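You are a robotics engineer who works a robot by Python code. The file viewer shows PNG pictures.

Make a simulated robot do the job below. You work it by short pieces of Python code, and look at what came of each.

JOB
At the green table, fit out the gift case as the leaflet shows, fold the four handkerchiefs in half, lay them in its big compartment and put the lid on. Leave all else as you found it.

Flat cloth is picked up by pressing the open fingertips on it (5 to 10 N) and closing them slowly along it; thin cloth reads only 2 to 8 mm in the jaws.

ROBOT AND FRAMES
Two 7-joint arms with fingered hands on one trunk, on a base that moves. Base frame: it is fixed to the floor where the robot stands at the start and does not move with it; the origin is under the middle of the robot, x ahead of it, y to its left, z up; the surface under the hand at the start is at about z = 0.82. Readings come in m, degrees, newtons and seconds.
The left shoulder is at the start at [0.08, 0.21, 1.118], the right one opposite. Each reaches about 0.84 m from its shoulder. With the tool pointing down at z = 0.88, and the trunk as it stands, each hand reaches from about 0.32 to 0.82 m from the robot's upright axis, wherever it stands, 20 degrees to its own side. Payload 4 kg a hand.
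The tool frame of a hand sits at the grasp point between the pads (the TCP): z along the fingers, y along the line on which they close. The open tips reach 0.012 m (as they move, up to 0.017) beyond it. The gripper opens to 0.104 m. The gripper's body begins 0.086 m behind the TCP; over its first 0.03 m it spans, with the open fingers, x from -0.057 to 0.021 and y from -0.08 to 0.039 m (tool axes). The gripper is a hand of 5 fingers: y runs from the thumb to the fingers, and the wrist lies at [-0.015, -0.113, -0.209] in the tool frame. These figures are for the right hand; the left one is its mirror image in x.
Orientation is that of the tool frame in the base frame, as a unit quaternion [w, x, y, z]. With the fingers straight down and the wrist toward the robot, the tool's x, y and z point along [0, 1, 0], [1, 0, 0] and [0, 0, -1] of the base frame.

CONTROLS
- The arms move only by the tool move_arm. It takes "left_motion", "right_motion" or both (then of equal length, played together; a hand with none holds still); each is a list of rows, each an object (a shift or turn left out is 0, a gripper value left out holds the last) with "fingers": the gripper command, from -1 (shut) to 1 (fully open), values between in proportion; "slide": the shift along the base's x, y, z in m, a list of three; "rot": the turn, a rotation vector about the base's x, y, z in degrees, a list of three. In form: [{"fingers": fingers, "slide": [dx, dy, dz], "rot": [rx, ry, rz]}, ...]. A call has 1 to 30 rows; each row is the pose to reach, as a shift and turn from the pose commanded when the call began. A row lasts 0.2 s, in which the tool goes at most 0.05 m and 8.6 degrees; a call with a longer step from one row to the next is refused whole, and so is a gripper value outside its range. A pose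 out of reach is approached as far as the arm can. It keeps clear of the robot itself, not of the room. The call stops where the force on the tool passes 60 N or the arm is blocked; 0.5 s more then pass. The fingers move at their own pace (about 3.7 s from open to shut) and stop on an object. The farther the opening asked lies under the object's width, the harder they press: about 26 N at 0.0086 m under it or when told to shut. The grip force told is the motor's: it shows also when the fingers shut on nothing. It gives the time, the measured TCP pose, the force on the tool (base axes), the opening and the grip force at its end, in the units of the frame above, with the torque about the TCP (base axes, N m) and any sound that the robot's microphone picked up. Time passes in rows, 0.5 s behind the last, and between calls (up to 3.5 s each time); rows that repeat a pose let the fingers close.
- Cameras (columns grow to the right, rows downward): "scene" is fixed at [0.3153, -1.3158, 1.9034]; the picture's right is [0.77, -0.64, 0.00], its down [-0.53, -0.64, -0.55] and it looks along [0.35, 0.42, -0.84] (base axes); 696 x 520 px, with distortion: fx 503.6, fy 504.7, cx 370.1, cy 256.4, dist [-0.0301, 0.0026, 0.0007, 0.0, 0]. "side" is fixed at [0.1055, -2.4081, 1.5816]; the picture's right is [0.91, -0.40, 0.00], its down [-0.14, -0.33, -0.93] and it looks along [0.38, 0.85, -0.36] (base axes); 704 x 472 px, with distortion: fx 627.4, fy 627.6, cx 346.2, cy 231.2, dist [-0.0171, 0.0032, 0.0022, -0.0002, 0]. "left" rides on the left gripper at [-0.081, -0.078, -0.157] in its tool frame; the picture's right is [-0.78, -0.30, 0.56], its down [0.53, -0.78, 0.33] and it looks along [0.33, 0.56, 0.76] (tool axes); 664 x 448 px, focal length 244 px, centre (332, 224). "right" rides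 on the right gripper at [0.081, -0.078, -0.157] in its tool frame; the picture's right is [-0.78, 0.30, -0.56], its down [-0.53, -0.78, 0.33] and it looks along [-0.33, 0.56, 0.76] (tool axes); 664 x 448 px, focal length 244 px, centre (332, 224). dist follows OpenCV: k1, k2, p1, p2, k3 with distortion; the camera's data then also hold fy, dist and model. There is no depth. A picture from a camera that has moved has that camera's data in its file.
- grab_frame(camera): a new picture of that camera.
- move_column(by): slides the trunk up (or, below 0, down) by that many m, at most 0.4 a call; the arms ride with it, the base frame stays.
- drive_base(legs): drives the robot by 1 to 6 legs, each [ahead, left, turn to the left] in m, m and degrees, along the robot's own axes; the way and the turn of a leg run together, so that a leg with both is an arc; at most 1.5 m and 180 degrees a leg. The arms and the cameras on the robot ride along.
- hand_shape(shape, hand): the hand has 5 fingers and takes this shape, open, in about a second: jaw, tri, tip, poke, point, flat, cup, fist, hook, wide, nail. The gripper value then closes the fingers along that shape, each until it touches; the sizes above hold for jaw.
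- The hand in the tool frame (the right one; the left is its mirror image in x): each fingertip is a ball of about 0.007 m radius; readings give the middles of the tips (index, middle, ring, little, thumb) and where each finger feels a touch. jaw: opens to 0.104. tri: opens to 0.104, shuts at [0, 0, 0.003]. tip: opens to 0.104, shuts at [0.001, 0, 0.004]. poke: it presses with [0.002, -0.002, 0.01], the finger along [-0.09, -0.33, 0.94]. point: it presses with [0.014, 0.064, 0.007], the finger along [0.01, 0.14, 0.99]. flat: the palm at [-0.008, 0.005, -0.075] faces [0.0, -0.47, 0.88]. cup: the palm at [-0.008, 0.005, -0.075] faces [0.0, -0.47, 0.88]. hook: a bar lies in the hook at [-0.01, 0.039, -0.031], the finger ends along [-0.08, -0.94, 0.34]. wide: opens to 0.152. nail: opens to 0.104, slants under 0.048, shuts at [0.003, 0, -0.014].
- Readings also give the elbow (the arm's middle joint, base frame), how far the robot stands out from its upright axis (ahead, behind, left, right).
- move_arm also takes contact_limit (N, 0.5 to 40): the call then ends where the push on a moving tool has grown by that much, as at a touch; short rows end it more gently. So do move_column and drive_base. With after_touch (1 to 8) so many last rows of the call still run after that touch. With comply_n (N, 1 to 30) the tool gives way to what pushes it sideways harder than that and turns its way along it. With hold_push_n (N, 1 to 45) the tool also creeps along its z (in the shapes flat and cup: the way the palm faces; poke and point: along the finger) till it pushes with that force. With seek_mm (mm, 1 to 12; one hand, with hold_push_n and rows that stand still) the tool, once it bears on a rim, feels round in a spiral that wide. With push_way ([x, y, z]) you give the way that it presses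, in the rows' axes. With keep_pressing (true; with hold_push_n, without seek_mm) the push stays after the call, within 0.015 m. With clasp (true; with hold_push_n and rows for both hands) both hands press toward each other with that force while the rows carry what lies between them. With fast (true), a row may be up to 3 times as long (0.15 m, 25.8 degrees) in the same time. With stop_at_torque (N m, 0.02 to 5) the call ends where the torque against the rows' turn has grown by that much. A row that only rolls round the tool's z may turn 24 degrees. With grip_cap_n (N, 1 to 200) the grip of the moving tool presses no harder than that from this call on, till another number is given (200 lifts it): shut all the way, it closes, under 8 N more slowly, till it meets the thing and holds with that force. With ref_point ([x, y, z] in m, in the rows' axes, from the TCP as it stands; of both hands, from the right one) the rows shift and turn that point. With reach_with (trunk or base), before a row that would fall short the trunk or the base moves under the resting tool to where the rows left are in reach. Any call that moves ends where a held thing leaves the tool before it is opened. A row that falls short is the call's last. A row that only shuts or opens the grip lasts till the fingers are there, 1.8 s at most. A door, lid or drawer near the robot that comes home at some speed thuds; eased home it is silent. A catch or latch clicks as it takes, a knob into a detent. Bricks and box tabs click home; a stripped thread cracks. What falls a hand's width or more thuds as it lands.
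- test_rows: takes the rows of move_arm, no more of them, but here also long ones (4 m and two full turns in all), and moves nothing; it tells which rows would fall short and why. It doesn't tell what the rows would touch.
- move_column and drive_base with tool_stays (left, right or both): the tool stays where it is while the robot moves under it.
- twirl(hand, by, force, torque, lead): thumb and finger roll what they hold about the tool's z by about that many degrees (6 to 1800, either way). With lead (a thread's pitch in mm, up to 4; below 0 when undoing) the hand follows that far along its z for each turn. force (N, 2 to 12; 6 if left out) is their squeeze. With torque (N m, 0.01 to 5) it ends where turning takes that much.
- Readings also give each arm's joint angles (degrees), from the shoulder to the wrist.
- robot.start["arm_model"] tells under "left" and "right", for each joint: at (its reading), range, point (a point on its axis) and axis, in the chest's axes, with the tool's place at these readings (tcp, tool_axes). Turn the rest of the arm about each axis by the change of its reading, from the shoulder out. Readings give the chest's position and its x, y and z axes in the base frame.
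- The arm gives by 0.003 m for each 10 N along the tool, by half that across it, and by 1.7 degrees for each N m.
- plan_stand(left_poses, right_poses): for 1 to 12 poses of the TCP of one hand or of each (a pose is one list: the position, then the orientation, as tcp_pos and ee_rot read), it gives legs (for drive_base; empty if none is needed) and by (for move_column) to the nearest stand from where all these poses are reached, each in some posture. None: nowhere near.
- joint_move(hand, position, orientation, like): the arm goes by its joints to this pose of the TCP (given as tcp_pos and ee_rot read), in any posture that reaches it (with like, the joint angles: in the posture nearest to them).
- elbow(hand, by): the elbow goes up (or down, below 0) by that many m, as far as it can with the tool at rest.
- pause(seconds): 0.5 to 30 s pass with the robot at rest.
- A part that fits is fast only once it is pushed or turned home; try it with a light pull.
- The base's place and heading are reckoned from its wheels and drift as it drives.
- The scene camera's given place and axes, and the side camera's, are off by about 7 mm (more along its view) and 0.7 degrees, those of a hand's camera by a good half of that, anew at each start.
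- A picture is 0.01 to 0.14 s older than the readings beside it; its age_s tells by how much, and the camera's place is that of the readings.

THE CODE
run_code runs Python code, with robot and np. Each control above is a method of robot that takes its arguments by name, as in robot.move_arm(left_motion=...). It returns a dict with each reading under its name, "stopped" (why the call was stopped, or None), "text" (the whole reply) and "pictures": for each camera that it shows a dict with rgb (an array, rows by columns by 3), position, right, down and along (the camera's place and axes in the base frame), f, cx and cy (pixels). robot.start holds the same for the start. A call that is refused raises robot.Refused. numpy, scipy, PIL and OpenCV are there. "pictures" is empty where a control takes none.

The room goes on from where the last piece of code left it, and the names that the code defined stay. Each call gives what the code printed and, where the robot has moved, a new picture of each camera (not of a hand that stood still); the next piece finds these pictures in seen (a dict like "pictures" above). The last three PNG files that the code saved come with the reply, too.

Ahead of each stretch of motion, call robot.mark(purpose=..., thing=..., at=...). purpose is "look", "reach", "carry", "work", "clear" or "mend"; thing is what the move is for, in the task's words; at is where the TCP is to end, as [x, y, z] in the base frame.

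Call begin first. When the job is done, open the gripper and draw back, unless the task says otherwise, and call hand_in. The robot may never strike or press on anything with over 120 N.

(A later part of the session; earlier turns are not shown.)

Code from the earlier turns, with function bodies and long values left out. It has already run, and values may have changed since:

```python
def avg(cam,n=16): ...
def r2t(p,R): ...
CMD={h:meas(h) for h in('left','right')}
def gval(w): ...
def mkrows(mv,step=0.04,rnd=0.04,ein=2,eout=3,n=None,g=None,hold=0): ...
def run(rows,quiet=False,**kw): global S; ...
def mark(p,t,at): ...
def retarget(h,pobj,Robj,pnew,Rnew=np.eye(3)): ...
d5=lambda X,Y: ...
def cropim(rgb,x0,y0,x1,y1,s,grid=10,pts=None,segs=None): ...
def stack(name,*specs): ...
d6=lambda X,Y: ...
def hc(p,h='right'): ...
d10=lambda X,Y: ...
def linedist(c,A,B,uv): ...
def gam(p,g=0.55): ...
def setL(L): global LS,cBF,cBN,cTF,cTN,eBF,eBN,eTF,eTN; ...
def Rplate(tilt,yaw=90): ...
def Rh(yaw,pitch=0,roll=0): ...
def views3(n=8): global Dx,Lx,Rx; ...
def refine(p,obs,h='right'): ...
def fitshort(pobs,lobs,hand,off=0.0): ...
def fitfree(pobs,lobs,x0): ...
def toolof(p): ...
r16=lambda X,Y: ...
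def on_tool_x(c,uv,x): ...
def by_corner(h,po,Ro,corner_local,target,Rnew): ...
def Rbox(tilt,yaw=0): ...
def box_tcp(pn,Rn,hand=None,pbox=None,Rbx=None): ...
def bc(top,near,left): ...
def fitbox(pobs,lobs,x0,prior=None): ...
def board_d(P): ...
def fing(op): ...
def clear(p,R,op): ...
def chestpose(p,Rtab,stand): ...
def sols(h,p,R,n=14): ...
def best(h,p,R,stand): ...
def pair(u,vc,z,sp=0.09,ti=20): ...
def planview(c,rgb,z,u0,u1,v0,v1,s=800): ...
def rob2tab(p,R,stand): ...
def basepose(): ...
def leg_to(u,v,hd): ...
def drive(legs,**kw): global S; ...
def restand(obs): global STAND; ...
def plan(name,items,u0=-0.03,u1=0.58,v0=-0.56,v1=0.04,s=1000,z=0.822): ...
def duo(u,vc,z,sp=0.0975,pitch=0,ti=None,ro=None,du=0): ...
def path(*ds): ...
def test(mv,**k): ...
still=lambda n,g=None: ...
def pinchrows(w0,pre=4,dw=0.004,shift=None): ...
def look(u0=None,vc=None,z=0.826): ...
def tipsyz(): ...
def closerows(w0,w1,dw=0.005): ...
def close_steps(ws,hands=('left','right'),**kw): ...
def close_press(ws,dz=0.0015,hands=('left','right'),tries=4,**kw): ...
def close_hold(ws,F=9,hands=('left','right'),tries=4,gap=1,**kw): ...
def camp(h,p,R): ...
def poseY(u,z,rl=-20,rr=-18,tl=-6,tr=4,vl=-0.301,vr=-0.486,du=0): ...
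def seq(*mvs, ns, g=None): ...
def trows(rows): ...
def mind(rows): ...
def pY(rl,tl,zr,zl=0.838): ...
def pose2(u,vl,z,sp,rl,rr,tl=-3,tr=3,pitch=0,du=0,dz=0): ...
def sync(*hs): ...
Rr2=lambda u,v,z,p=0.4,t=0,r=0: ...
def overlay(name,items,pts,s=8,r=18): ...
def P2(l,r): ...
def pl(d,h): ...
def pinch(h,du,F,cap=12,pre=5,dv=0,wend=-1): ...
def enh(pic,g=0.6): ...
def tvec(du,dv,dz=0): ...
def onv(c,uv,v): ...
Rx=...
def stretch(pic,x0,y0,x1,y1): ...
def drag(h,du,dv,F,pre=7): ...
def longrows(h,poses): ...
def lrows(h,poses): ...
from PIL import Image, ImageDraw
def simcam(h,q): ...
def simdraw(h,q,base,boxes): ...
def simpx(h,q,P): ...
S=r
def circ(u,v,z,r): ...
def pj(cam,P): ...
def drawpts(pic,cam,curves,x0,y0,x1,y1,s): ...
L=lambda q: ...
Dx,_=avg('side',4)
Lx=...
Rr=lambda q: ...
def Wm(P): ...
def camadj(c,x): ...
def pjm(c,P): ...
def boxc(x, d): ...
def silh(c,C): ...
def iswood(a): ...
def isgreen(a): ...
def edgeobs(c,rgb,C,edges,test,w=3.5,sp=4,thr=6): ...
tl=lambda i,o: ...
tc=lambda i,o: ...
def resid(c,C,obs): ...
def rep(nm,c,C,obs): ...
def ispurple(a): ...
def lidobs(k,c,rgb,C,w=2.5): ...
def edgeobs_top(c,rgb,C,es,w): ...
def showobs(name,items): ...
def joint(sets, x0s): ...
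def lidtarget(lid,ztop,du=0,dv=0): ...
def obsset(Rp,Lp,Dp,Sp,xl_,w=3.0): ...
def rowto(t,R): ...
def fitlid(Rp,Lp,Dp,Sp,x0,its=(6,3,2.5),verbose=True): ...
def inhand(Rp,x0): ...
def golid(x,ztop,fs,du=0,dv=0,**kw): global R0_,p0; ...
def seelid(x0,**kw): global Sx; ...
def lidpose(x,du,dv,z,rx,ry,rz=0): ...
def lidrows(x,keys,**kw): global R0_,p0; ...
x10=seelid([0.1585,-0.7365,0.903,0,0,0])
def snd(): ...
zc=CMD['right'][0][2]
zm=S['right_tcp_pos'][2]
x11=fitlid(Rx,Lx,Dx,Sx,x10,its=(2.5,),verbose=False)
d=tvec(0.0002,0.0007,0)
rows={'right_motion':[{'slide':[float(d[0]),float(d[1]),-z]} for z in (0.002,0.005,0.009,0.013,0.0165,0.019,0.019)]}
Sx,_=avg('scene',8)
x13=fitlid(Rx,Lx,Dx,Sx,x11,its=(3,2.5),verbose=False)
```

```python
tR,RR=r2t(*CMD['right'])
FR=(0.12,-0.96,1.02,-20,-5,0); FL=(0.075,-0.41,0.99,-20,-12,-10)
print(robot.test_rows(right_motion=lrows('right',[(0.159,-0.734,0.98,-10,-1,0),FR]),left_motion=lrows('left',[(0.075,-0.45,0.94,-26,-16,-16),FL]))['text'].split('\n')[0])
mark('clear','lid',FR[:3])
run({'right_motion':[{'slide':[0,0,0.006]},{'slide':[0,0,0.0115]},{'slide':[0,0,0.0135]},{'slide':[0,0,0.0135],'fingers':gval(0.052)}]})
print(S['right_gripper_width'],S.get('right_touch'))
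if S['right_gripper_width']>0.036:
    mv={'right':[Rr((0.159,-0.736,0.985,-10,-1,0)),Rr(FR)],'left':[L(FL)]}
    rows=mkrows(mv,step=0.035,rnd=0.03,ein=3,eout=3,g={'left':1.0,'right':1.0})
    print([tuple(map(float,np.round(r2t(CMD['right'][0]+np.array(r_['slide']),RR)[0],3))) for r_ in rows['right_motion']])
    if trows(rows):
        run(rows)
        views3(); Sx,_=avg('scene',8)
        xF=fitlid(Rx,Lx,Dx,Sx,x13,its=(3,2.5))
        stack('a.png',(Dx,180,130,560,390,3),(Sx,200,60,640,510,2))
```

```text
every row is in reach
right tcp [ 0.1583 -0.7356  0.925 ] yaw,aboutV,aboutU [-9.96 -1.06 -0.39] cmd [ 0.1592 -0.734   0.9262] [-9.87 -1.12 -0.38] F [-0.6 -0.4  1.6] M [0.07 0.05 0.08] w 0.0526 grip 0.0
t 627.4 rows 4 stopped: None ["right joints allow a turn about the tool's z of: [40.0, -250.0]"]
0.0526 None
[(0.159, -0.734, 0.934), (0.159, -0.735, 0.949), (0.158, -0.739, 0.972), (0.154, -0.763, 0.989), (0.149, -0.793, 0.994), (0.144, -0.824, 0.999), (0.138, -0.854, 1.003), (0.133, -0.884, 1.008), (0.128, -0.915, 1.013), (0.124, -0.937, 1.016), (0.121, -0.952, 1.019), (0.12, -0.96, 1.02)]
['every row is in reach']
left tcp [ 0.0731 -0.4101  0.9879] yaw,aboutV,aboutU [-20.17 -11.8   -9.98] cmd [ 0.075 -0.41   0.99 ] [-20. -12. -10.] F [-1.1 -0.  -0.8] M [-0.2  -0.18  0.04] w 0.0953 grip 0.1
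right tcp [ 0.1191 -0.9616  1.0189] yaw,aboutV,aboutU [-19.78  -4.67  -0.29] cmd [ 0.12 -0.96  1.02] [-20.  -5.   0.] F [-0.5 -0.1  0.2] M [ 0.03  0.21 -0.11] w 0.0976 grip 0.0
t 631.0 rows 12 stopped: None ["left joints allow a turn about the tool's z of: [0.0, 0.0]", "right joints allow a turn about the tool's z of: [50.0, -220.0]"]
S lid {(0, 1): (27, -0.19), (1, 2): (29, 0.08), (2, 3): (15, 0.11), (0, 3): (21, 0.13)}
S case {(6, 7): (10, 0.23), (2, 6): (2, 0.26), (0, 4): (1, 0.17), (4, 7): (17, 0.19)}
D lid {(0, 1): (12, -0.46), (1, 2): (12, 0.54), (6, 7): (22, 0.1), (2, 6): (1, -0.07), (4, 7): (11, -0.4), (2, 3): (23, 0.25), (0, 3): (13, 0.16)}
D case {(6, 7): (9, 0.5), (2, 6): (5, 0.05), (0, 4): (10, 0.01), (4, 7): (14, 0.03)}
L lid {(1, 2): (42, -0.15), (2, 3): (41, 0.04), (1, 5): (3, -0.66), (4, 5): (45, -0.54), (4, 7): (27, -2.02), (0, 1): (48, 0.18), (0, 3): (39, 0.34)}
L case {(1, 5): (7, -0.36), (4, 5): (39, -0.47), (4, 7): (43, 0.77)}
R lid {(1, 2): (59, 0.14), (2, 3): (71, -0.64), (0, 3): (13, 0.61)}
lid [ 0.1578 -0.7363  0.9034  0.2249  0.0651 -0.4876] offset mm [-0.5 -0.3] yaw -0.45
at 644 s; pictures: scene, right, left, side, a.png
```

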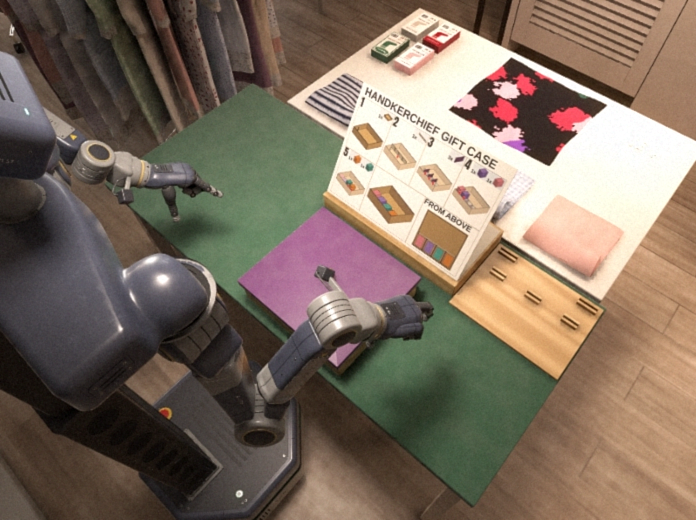

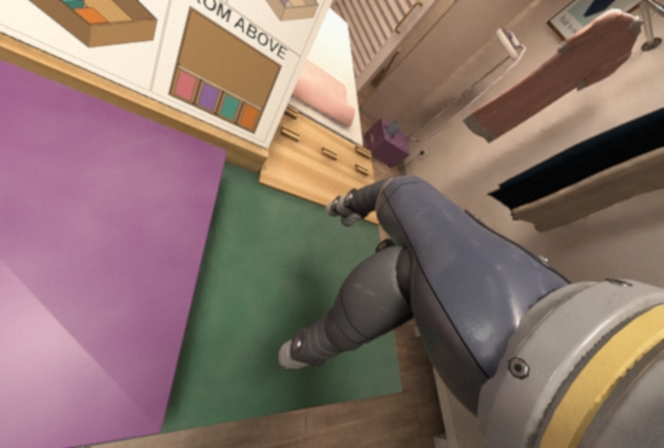

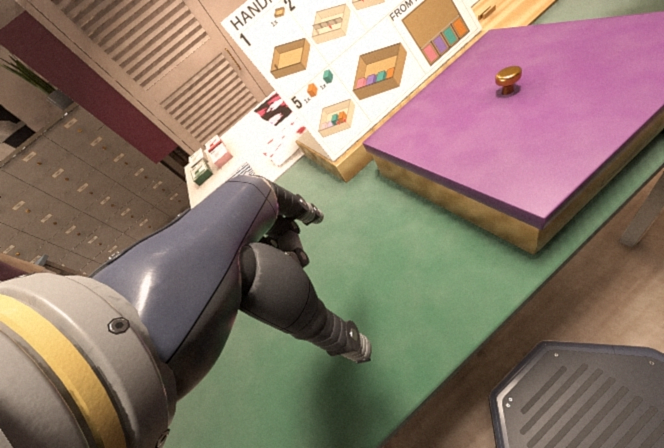

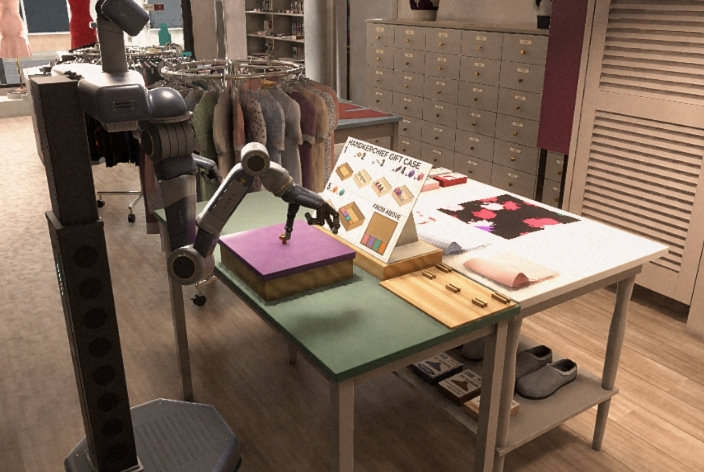

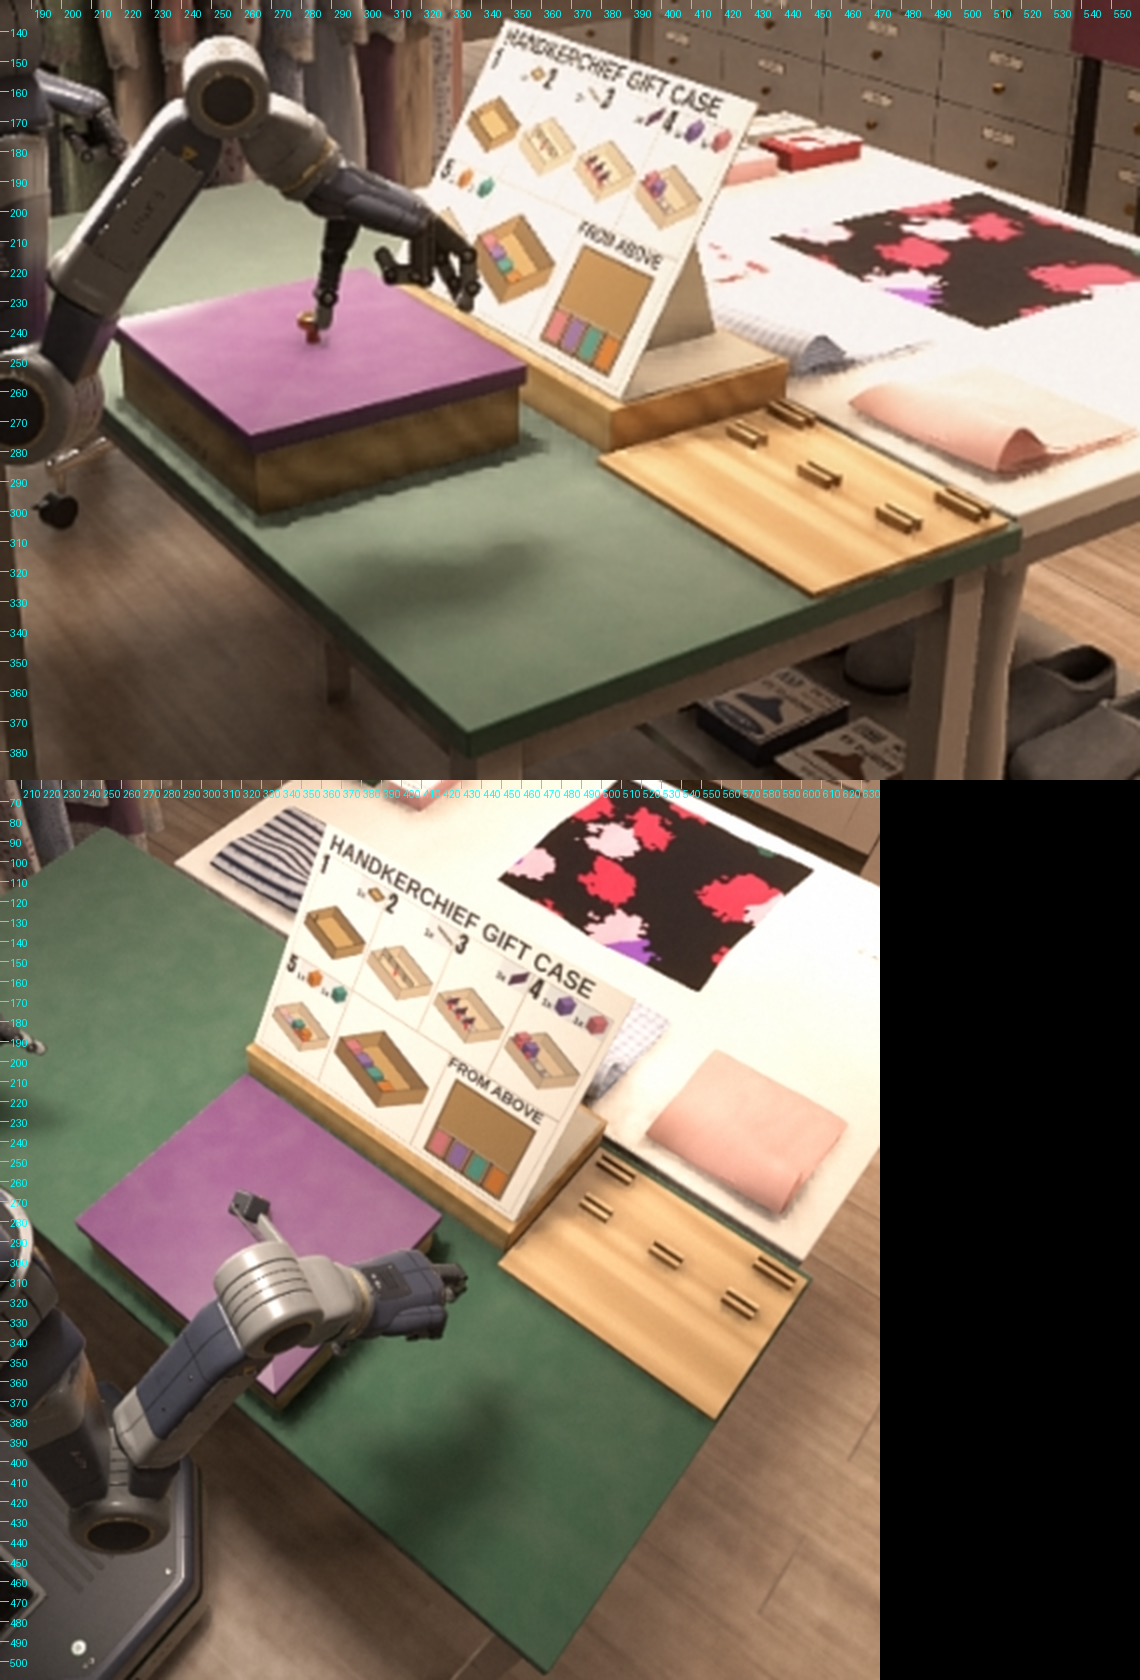

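```python
a=robot.start['pictures']['scene']['rgb']; b=np.clip(Sx['rgb'],0,255).astype(np.uint8)
c=robot.start['pictures']['side']['rgb']; d=np.clip(Dx['rgb'],0,255).astype(np.uint8)
o=Image.new('RGB',(1408,992)); o.paste(Image.fromarray(a),(0,0)); o.paste(Image.fromarray(b),(704,0)); o.paste(Image.fromarray(c),(0,520)); o.paste(Image.fromarray(d),(704,520)); o.save('cmp.png')
```

```text
at 644 s; pictures: cmp.png
```

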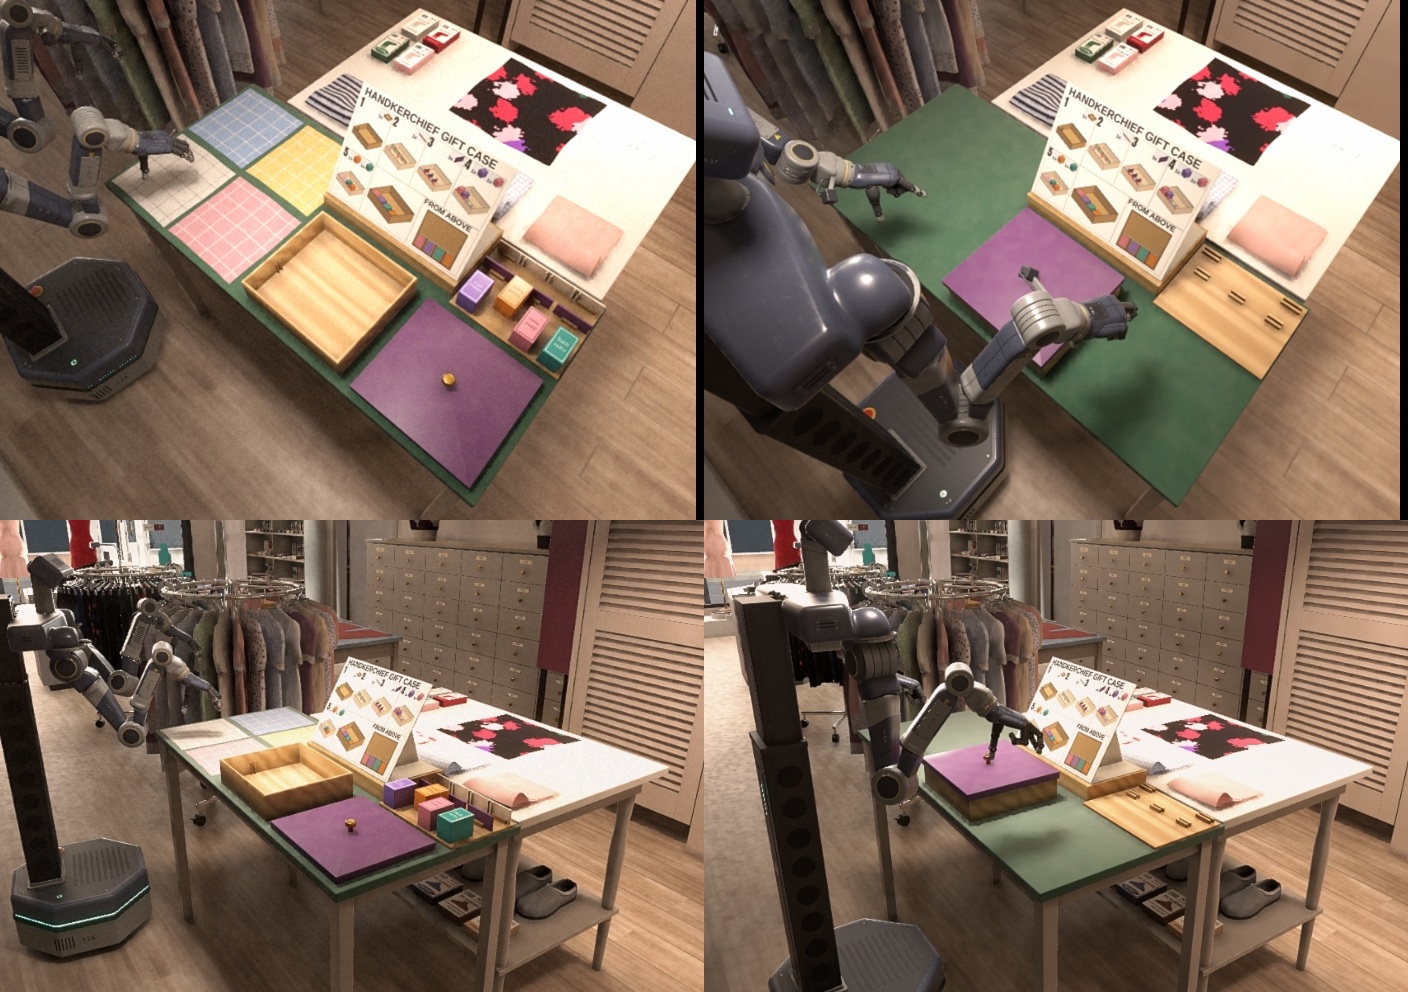

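Request:
hand_in()

```text
Handed in.
```

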